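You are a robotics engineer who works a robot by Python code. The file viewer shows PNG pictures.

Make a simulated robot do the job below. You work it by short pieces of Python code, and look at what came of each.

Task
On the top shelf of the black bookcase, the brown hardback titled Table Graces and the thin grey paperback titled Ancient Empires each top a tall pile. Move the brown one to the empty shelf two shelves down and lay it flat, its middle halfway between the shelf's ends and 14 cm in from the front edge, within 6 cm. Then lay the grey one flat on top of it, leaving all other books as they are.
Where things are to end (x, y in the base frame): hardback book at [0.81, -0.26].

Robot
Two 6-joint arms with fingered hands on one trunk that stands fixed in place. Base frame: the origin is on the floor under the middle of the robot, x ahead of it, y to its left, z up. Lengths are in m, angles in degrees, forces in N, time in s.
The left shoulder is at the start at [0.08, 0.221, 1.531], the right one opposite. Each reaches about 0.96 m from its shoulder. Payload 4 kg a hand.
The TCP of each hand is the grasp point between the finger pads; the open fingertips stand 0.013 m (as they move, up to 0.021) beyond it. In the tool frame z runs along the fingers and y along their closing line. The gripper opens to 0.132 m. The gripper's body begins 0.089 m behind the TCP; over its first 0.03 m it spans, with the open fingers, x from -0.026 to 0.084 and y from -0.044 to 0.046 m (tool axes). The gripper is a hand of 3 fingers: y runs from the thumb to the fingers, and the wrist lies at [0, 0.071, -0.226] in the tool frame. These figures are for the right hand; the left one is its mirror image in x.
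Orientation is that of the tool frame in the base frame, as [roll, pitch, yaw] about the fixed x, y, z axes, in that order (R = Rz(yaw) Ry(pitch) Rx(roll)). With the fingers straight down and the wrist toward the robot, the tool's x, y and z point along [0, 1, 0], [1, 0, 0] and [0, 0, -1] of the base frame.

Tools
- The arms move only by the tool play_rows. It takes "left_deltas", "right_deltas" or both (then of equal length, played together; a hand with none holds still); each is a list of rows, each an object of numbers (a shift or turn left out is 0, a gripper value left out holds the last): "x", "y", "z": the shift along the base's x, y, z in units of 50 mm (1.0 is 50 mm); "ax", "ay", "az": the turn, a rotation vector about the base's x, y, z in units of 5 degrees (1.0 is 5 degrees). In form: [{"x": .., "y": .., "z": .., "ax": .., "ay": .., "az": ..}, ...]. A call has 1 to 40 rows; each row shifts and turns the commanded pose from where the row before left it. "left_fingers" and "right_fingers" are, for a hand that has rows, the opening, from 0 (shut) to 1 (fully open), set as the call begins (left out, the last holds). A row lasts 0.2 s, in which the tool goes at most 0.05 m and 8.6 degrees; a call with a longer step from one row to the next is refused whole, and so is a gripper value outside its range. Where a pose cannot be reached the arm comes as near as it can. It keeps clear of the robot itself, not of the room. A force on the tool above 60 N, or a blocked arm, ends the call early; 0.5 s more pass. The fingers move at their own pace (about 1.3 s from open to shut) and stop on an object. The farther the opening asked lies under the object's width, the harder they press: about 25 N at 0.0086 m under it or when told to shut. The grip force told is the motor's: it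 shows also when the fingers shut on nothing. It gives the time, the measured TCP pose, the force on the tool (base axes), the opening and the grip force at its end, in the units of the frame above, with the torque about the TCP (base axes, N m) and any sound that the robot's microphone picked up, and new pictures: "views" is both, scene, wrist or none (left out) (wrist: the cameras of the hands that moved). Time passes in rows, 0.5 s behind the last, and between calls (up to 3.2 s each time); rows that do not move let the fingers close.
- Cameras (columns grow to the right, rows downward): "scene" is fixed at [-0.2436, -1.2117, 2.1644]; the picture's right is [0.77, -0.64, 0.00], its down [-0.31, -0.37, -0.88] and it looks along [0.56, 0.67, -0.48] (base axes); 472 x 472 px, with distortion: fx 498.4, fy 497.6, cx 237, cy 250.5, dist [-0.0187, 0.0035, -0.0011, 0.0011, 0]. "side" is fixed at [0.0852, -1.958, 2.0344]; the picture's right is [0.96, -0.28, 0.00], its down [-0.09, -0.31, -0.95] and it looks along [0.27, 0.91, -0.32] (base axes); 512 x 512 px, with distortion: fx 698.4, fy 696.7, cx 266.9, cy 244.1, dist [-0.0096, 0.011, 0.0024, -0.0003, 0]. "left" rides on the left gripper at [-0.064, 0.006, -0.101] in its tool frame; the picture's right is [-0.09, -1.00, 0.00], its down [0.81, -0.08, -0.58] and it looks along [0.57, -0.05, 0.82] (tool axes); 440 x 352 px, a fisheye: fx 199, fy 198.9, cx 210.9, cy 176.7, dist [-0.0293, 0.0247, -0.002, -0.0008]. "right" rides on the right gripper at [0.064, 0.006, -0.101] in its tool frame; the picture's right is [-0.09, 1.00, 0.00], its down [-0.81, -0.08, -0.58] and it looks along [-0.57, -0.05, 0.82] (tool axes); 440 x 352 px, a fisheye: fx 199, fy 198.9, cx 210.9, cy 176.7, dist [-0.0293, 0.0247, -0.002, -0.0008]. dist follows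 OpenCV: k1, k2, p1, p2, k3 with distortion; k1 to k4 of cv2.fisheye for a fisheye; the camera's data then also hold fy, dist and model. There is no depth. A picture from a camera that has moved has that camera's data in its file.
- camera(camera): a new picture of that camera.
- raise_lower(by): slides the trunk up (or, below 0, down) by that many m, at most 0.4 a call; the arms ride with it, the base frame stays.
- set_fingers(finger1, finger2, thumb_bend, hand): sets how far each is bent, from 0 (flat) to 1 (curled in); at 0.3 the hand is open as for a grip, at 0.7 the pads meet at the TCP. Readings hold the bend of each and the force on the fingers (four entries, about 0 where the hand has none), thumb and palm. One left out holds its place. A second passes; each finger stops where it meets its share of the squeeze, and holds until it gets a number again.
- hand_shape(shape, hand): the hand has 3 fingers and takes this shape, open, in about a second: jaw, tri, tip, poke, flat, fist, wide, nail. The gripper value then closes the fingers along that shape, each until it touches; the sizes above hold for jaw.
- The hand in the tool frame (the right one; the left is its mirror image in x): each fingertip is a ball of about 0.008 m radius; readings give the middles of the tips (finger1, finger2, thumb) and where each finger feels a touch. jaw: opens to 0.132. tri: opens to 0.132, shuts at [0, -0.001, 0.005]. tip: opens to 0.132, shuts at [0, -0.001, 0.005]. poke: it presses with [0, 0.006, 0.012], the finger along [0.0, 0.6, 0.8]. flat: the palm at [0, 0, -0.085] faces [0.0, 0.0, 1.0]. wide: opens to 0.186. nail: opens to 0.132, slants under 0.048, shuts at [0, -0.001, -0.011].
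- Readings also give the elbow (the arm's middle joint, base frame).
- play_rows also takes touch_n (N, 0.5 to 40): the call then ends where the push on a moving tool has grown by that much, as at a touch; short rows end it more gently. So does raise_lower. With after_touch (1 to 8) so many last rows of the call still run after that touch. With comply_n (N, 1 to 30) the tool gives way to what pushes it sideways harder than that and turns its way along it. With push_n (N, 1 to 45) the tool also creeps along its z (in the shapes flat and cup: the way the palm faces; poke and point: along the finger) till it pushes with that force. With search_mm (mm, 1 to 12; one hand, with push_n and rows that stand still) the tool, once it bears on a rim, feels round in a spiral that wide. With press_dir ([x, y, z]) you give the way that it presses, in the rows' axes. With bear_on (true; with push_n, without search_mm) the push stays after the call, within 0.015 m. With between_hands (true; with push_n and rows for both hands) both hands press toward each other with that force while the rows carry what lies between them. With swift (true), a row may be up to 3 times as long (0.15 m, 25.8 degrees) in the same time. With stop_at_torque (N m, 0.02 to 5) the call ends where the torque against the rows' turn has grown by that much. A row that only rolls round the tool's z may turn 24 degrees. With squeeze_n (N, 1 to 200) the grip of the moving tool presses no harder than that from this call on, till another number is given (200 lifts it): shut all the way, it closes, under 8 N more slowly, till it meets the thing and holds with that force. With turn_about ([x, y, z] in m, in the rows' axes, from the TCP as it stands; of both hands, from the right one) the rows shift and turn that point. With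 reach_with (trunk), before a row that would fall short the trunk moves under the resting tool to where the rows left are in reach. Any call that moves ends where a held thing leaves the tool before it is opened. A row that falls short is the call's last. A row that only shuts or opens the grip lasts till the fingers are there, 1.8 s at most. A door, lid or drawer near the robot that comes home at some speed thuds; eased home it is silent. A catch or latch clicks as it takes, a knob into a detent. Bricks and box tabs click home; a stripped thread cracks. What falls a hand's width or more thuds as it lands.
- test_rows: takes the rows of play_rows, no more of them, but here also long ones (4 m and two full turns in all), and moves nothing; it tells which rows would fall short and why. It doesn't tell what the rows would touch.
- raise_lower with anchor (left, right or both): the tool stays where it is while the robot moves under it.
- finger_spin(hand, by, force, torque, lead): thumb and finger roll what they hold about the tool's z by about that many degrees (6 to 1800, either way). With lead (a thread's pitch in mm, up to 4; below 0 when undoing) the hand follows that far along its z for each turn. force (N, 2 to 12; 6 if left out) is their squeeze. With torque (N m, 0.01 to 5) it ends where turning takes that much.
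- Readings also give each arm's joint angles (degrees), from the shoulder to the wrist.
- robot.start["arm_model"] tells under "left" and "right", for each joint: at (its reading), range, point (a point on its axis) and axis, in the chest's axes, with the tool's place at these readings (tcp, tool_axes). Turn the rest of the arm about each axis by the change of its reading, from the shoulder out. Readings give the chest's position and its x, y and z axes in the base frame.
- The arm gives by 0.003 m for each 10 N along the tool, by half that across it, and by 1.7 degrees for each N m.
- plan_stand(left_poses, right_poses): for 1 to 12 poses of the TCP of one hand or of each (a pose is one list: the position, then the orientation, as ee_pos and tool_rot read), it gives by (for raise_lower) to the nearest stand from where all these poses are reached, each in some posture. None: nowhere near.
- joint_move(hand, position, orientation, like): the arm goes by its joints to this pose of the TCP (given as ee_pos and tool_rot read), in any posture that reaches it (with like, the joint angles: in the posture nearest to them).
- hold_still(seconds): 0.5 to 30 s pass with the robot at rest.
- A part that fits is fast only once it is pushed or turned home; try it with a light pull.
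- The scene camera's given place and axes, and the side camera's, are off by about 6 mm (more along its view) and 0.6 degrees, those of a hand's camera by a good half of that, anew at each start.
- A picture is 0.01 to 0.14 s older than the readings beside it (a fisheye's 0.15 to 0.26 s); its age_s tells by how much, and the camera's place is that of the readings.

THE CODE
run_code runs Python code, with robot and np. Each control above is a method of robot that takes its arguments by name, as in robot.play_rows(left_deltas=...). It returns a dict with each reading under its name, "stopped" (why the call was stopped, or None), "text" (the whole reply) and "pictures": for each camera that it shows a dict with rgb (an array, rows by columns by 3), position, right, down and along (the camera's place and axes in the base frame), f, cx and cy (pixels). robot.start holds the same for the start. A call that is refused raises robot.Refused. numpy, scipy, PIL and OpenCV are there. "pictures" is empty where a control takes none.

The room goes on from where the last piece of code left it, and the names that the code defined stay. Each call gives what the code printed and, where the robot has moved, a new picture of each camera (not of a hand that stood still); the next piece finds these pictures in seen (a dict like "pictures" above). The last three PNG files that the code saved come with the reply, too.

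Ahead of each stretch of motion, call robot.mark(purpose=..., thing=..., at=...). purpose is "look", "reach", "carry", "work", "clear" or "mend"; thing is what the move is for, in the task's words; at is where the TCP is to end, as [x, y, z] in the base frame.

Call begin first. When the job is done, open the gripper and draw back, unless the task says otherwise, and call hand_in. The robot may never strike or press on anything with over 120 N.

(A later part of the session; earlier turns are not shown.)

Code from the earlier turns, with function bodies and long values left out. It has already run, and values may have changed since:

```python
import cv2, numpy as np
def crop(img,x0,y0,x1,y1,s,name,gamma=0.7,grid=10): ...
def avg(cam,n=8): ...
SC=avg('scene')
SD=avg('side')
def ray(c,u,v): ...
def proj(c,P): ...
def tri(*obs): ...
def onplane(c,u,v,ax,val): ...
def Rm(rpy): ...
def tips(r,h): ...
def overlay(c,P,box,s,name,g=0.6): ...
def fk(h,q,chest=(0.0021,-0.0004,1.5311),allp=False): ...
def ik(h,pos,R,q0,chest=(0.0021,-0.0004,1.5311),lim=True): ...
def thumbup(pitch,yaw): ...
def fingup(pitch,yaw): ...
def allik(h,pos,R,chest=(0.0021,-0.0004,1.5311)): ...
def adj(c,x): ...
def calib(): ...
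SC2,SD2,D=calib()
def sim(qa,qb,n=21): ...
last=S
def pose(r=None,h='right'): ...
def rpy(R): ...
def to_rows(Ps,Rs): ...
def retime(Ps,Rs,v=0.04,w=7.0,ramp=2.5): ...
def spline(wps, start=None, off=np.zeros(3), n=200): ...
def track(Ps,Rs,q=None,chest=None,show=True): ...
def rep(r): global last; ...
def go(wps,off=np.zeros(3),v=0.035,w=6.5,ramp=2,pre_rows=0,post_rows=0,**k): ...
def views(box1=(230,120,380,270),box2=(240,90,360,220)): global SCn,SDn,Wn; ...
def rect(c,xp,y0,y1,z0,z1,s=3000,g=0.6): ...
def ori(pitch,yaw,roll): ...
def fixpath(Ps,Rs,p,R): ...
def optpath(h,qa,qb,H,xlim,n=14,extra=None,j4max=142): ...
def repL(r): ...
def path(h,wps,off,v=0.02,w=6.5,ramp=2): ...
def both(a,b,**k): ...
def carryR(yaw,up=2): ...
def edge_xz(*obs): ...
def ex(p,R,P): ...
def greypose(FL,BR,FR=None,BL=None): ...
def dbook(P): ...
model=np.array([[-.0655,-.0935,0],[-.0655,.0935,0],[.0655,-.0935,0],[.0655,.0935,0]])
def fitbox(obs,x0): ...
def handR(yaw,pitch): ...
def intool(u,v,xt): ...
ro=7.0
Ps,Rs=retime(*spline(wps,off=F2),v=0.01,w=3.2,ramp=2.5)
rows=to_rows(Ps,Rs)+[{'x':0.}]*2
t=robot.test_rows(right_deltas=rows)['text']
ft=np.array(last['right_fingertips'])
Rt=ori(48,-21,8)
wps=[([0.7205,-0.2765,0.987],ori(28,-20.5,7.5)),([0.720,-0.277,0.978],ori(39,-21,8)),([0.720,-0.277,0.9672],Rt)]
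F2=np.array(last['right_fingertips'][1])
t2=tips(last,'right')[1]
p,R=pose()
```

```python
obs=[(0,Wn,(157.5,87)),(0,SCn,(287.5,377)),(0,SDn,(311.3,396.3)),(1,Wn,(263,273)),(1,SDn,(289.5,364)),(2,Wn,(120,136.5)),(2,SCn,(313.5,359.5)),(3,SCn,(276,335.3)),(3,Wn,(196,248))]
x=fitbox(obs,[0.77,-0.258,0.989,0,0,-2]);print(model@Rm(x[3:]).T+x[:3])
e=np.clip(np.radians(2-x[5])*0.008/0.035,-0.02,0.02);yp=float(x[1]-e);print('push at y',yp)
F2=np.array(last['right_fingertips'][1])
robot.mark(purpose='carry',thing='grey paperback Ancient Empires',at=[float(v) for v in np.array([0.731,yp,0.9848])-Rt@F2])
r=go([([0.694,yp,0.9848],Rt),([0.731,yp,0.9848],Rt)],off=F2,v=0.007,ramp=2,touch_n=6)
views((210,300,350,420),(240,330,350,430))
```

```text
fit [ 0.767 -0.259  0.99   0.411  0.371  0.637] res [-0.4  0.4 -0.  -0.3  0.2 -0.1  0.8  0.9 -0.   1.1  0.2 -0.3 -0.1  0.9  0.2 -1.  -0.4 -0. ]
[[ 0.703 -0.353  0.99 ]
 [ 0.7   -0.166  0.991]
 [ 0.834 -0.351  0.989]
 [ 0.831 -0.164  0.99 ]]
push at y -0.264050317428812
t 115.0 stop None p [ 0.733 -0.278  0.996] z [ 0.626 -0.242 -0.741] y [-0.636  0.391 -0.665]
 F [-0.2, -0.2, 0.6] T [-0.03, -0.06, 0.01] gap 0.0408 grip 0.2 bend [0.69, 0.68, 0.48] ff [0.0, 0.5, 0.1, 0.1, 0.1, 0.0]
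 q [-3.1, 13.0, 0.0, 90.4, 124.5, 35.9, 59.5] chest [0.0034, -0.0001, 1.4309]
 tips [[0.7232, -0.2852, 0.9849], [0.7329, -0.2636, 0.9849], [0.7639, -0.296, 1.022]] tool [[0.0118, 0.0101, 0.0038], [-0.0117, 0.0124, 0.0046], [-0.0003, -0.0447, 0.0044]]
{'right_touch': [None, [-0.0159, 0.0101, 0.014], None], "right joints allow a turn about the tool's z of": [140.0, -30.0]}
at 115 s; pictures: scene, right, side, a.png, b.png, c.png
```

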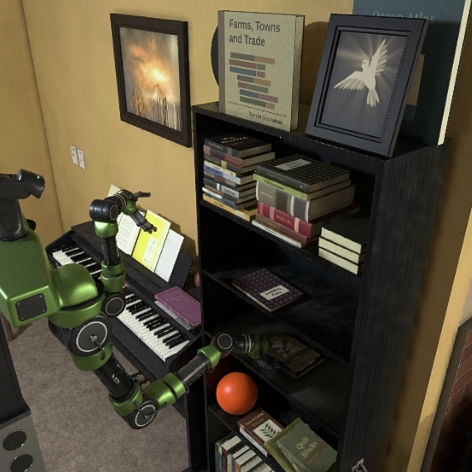

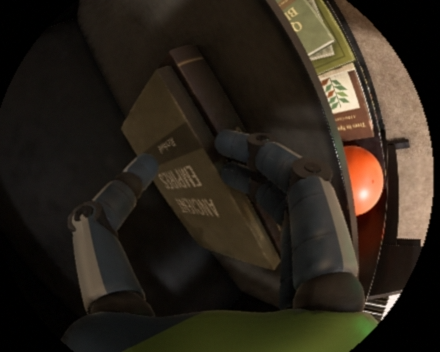

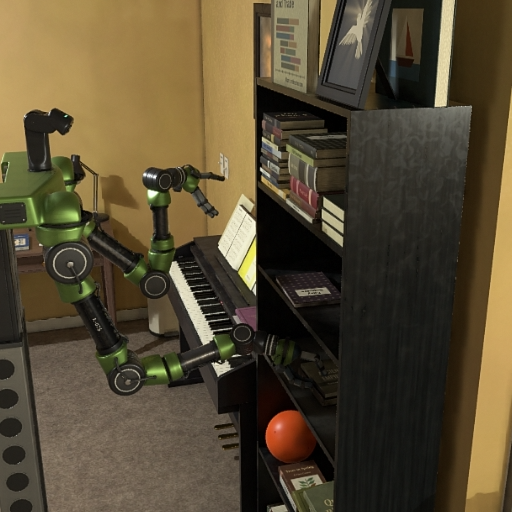

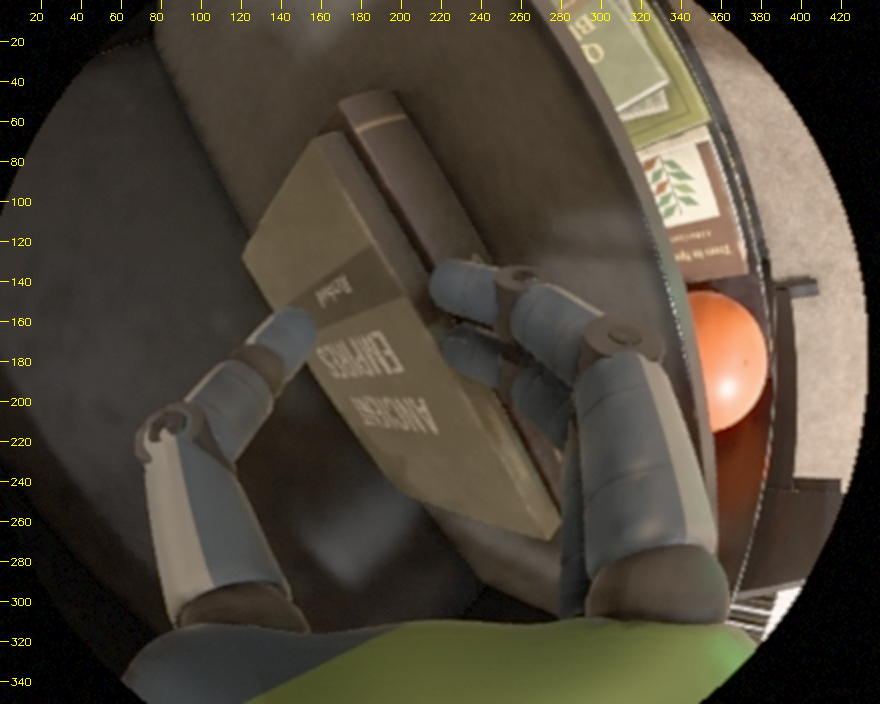

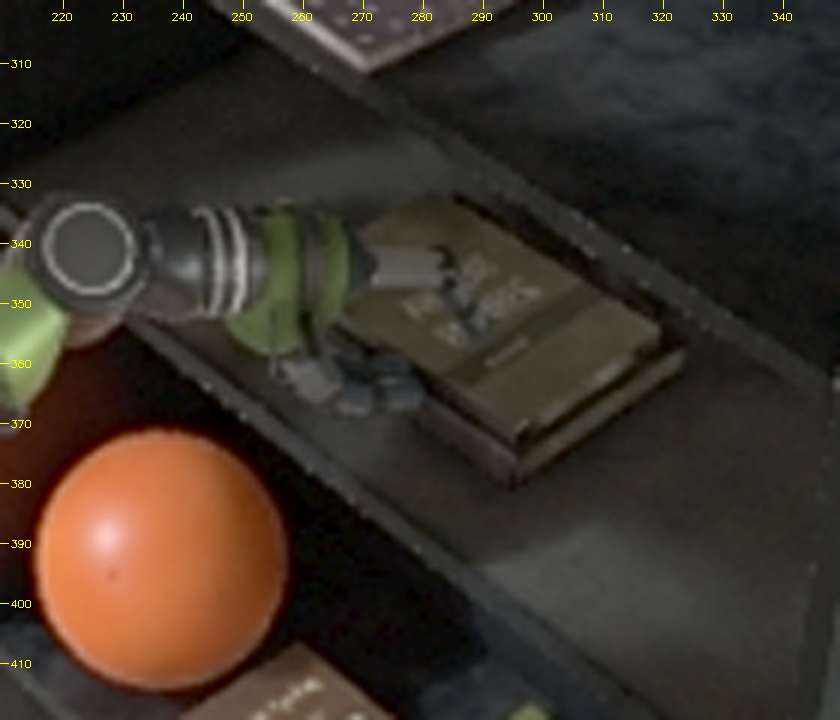

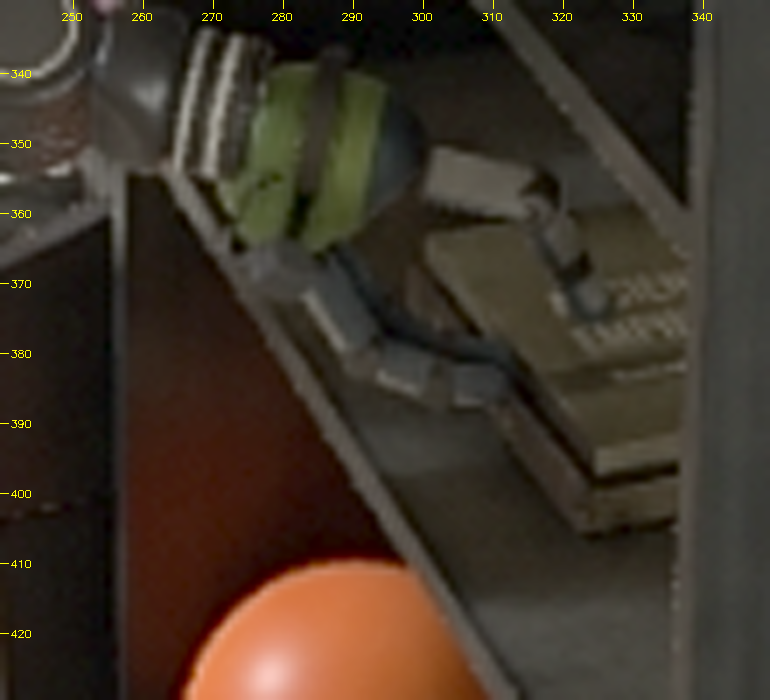

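```python
p,R=pose()
robot.mark(purpose='clear',thing='grey paperback Ancient Empires',at=[0.52,-0.27,1.07])
r=go([(p+[-0.015,0,0.006],R),(p+[-0.065,0.002,0.045],R)],v=0.02,ramp=1.5)
r=go([([0.52,-0.27,1.07],R)],v=0.028,right_fingers=1.0)
Wn=avg('right',4);SCe=SC2|{'rgb':avg('scene',8)['rgb']};SDe=SD2|{'rgb':avg('side',8)['rgb']}
crop(np.hstack([SC['rgb'][95:320,185:385],SCe['rgb'][95:320,185:385]]),0,0,400,225,3,'a.png',0.6,0)
crop(SCe['rgb'],210,300,350,420,6,'b.png',0.5,10)
crop(np.hstack([SD['rgb'][70:230,250:360],SDe['rgb'][70:230,250:360]]),0,0,220,160,5,'c.png',0.6,0)
```

```text
t 116.6 stop None p [ 0.666 -0.273  1.04 ] z [ 0.629 -0.242 -0.739] y [-0.634  0.391 -0.668]
 F [0.1, -0.2, 0.6] T [0.0, 0.01, 0.05] gap 0.0408 grip 0.1 bend [0.69, 0.68, 0.48] ff [0.1, 0.1, 0.0, 0.0, 0.0, 0.1]
 q [-4.2, 4.8, 0.0, 108.5, 132.7, 42.9, 48.3] chest [0.0034, -0.0001, 1.4318]
 tips [[0.6572, -0.2806, 1.0294], [0.6668, -0.259, 1.0294], [0.6977, -0.2914, 1.0666]] tool [[0.0118, 0.0101, 0.0038], [-0.0117, 0.0124, 0.0046], [-0.0003, -0.0447, 0.0044]]
{"right joints allow a turn about the tool's z of": [120.0, -20.0]}
t 118.7 stop None p [ 0.519 -0.273  1.07 ] z [ 0.62  -0.242 -0.746] y [-0.642  0.39  -0.66 ]
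 F [-0.3, 0.3, 0.3] T [0.02, 0.01, -0.01] gap 0.1312 grip 0.1 bend [0.3, 0.3, 0.3] ff [0.0, 0.0, 0.0, 0.0, 0.0, 0.0]
 q [-6.9, -15.6, 0.0, 134.6, 134.4, 49.1, 44.2] chest [0.0029, -0.0001, 1.4318]
 tips [[0.4693, -0.2559, 1.0155], [0.4804, -0.2344, 1.0183], [0.5695, -0.3027, 1.1165]] tool [[0.0125, 0.0743, 0.0055], [-0.0119, 0.0737, 0.0051], [0.0001, -0.075, 0.0036]]
{"right joints allow a turn about the tool's z of": [90.0, -20.0]}
at 119 s; pictures: scene, right, side, a.png, b.png, c.png
```

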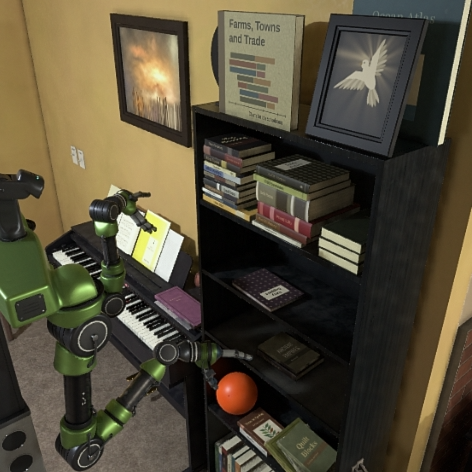

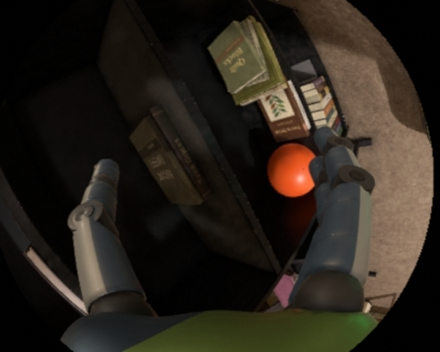

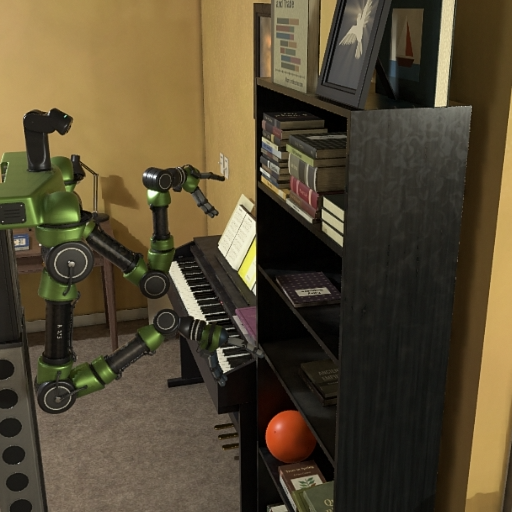

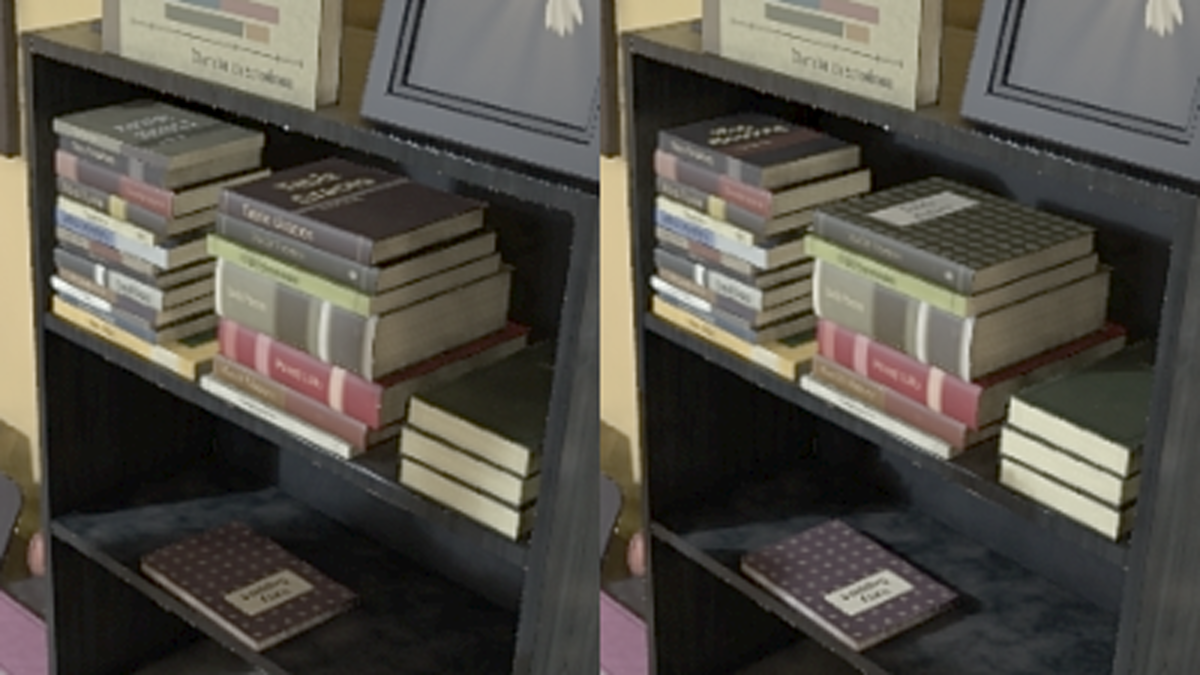

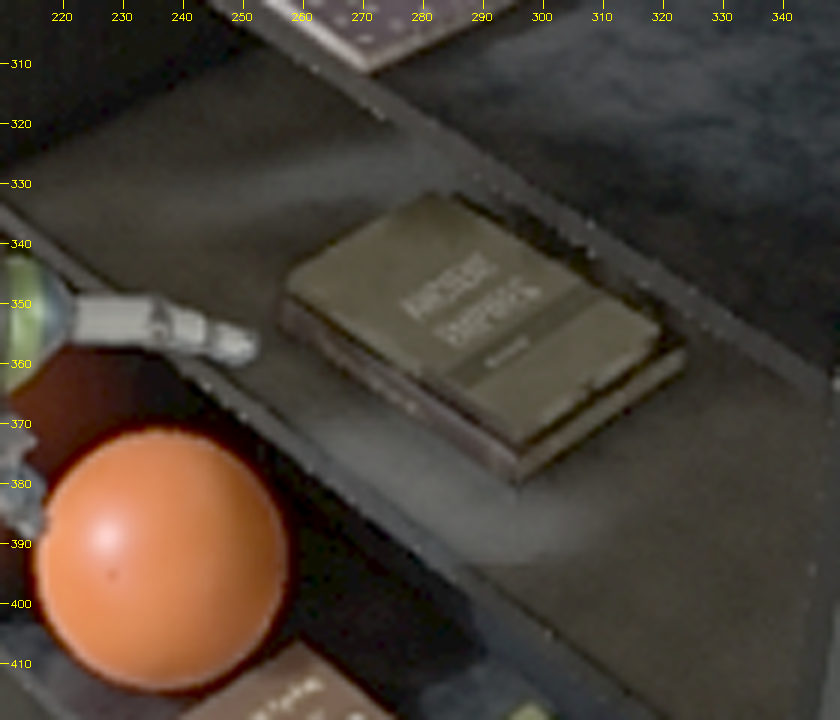

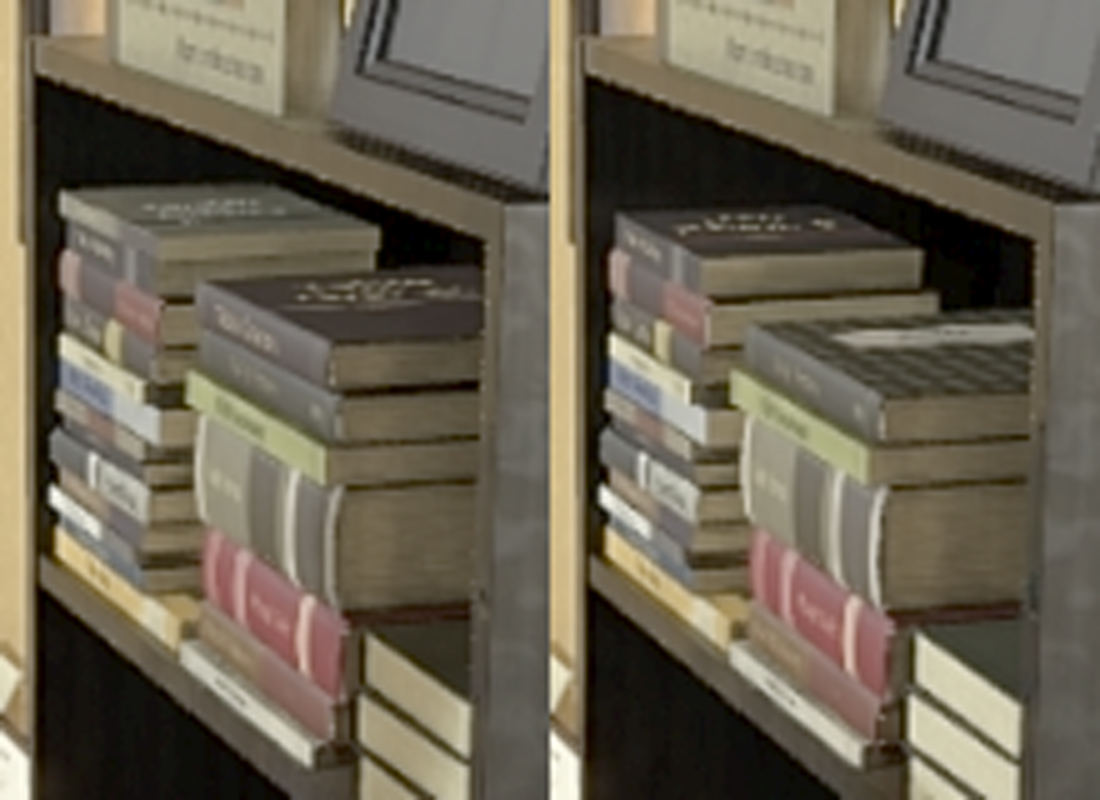

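```python
b=[onplane(SC2,295.5,376.5,2,0.9755),onplane(SC2,324.3,356.5,2,0.9755),onplane(SC2,256,349,2,0.9755)]
g=[onplane(SC2,296,370.5,2,0.989),onplane(SC2,319.3,353,2,0.989),onplane(SC2,257.3,345.5,2,0.989),onplane(SC2,282.5,331,2,0.989)]
print('brown centre',(b[1]+b[2])/2,'grey centre',np.mean(g,0))
```

```text
brown centre [ 0.81  -0.259  0.976] grey centre [ 0.807 -0.254  0.989]
at 119 s; pictures: none, as the robot has not moved
```

Request:
hand_in()

```text
Handed in.
```

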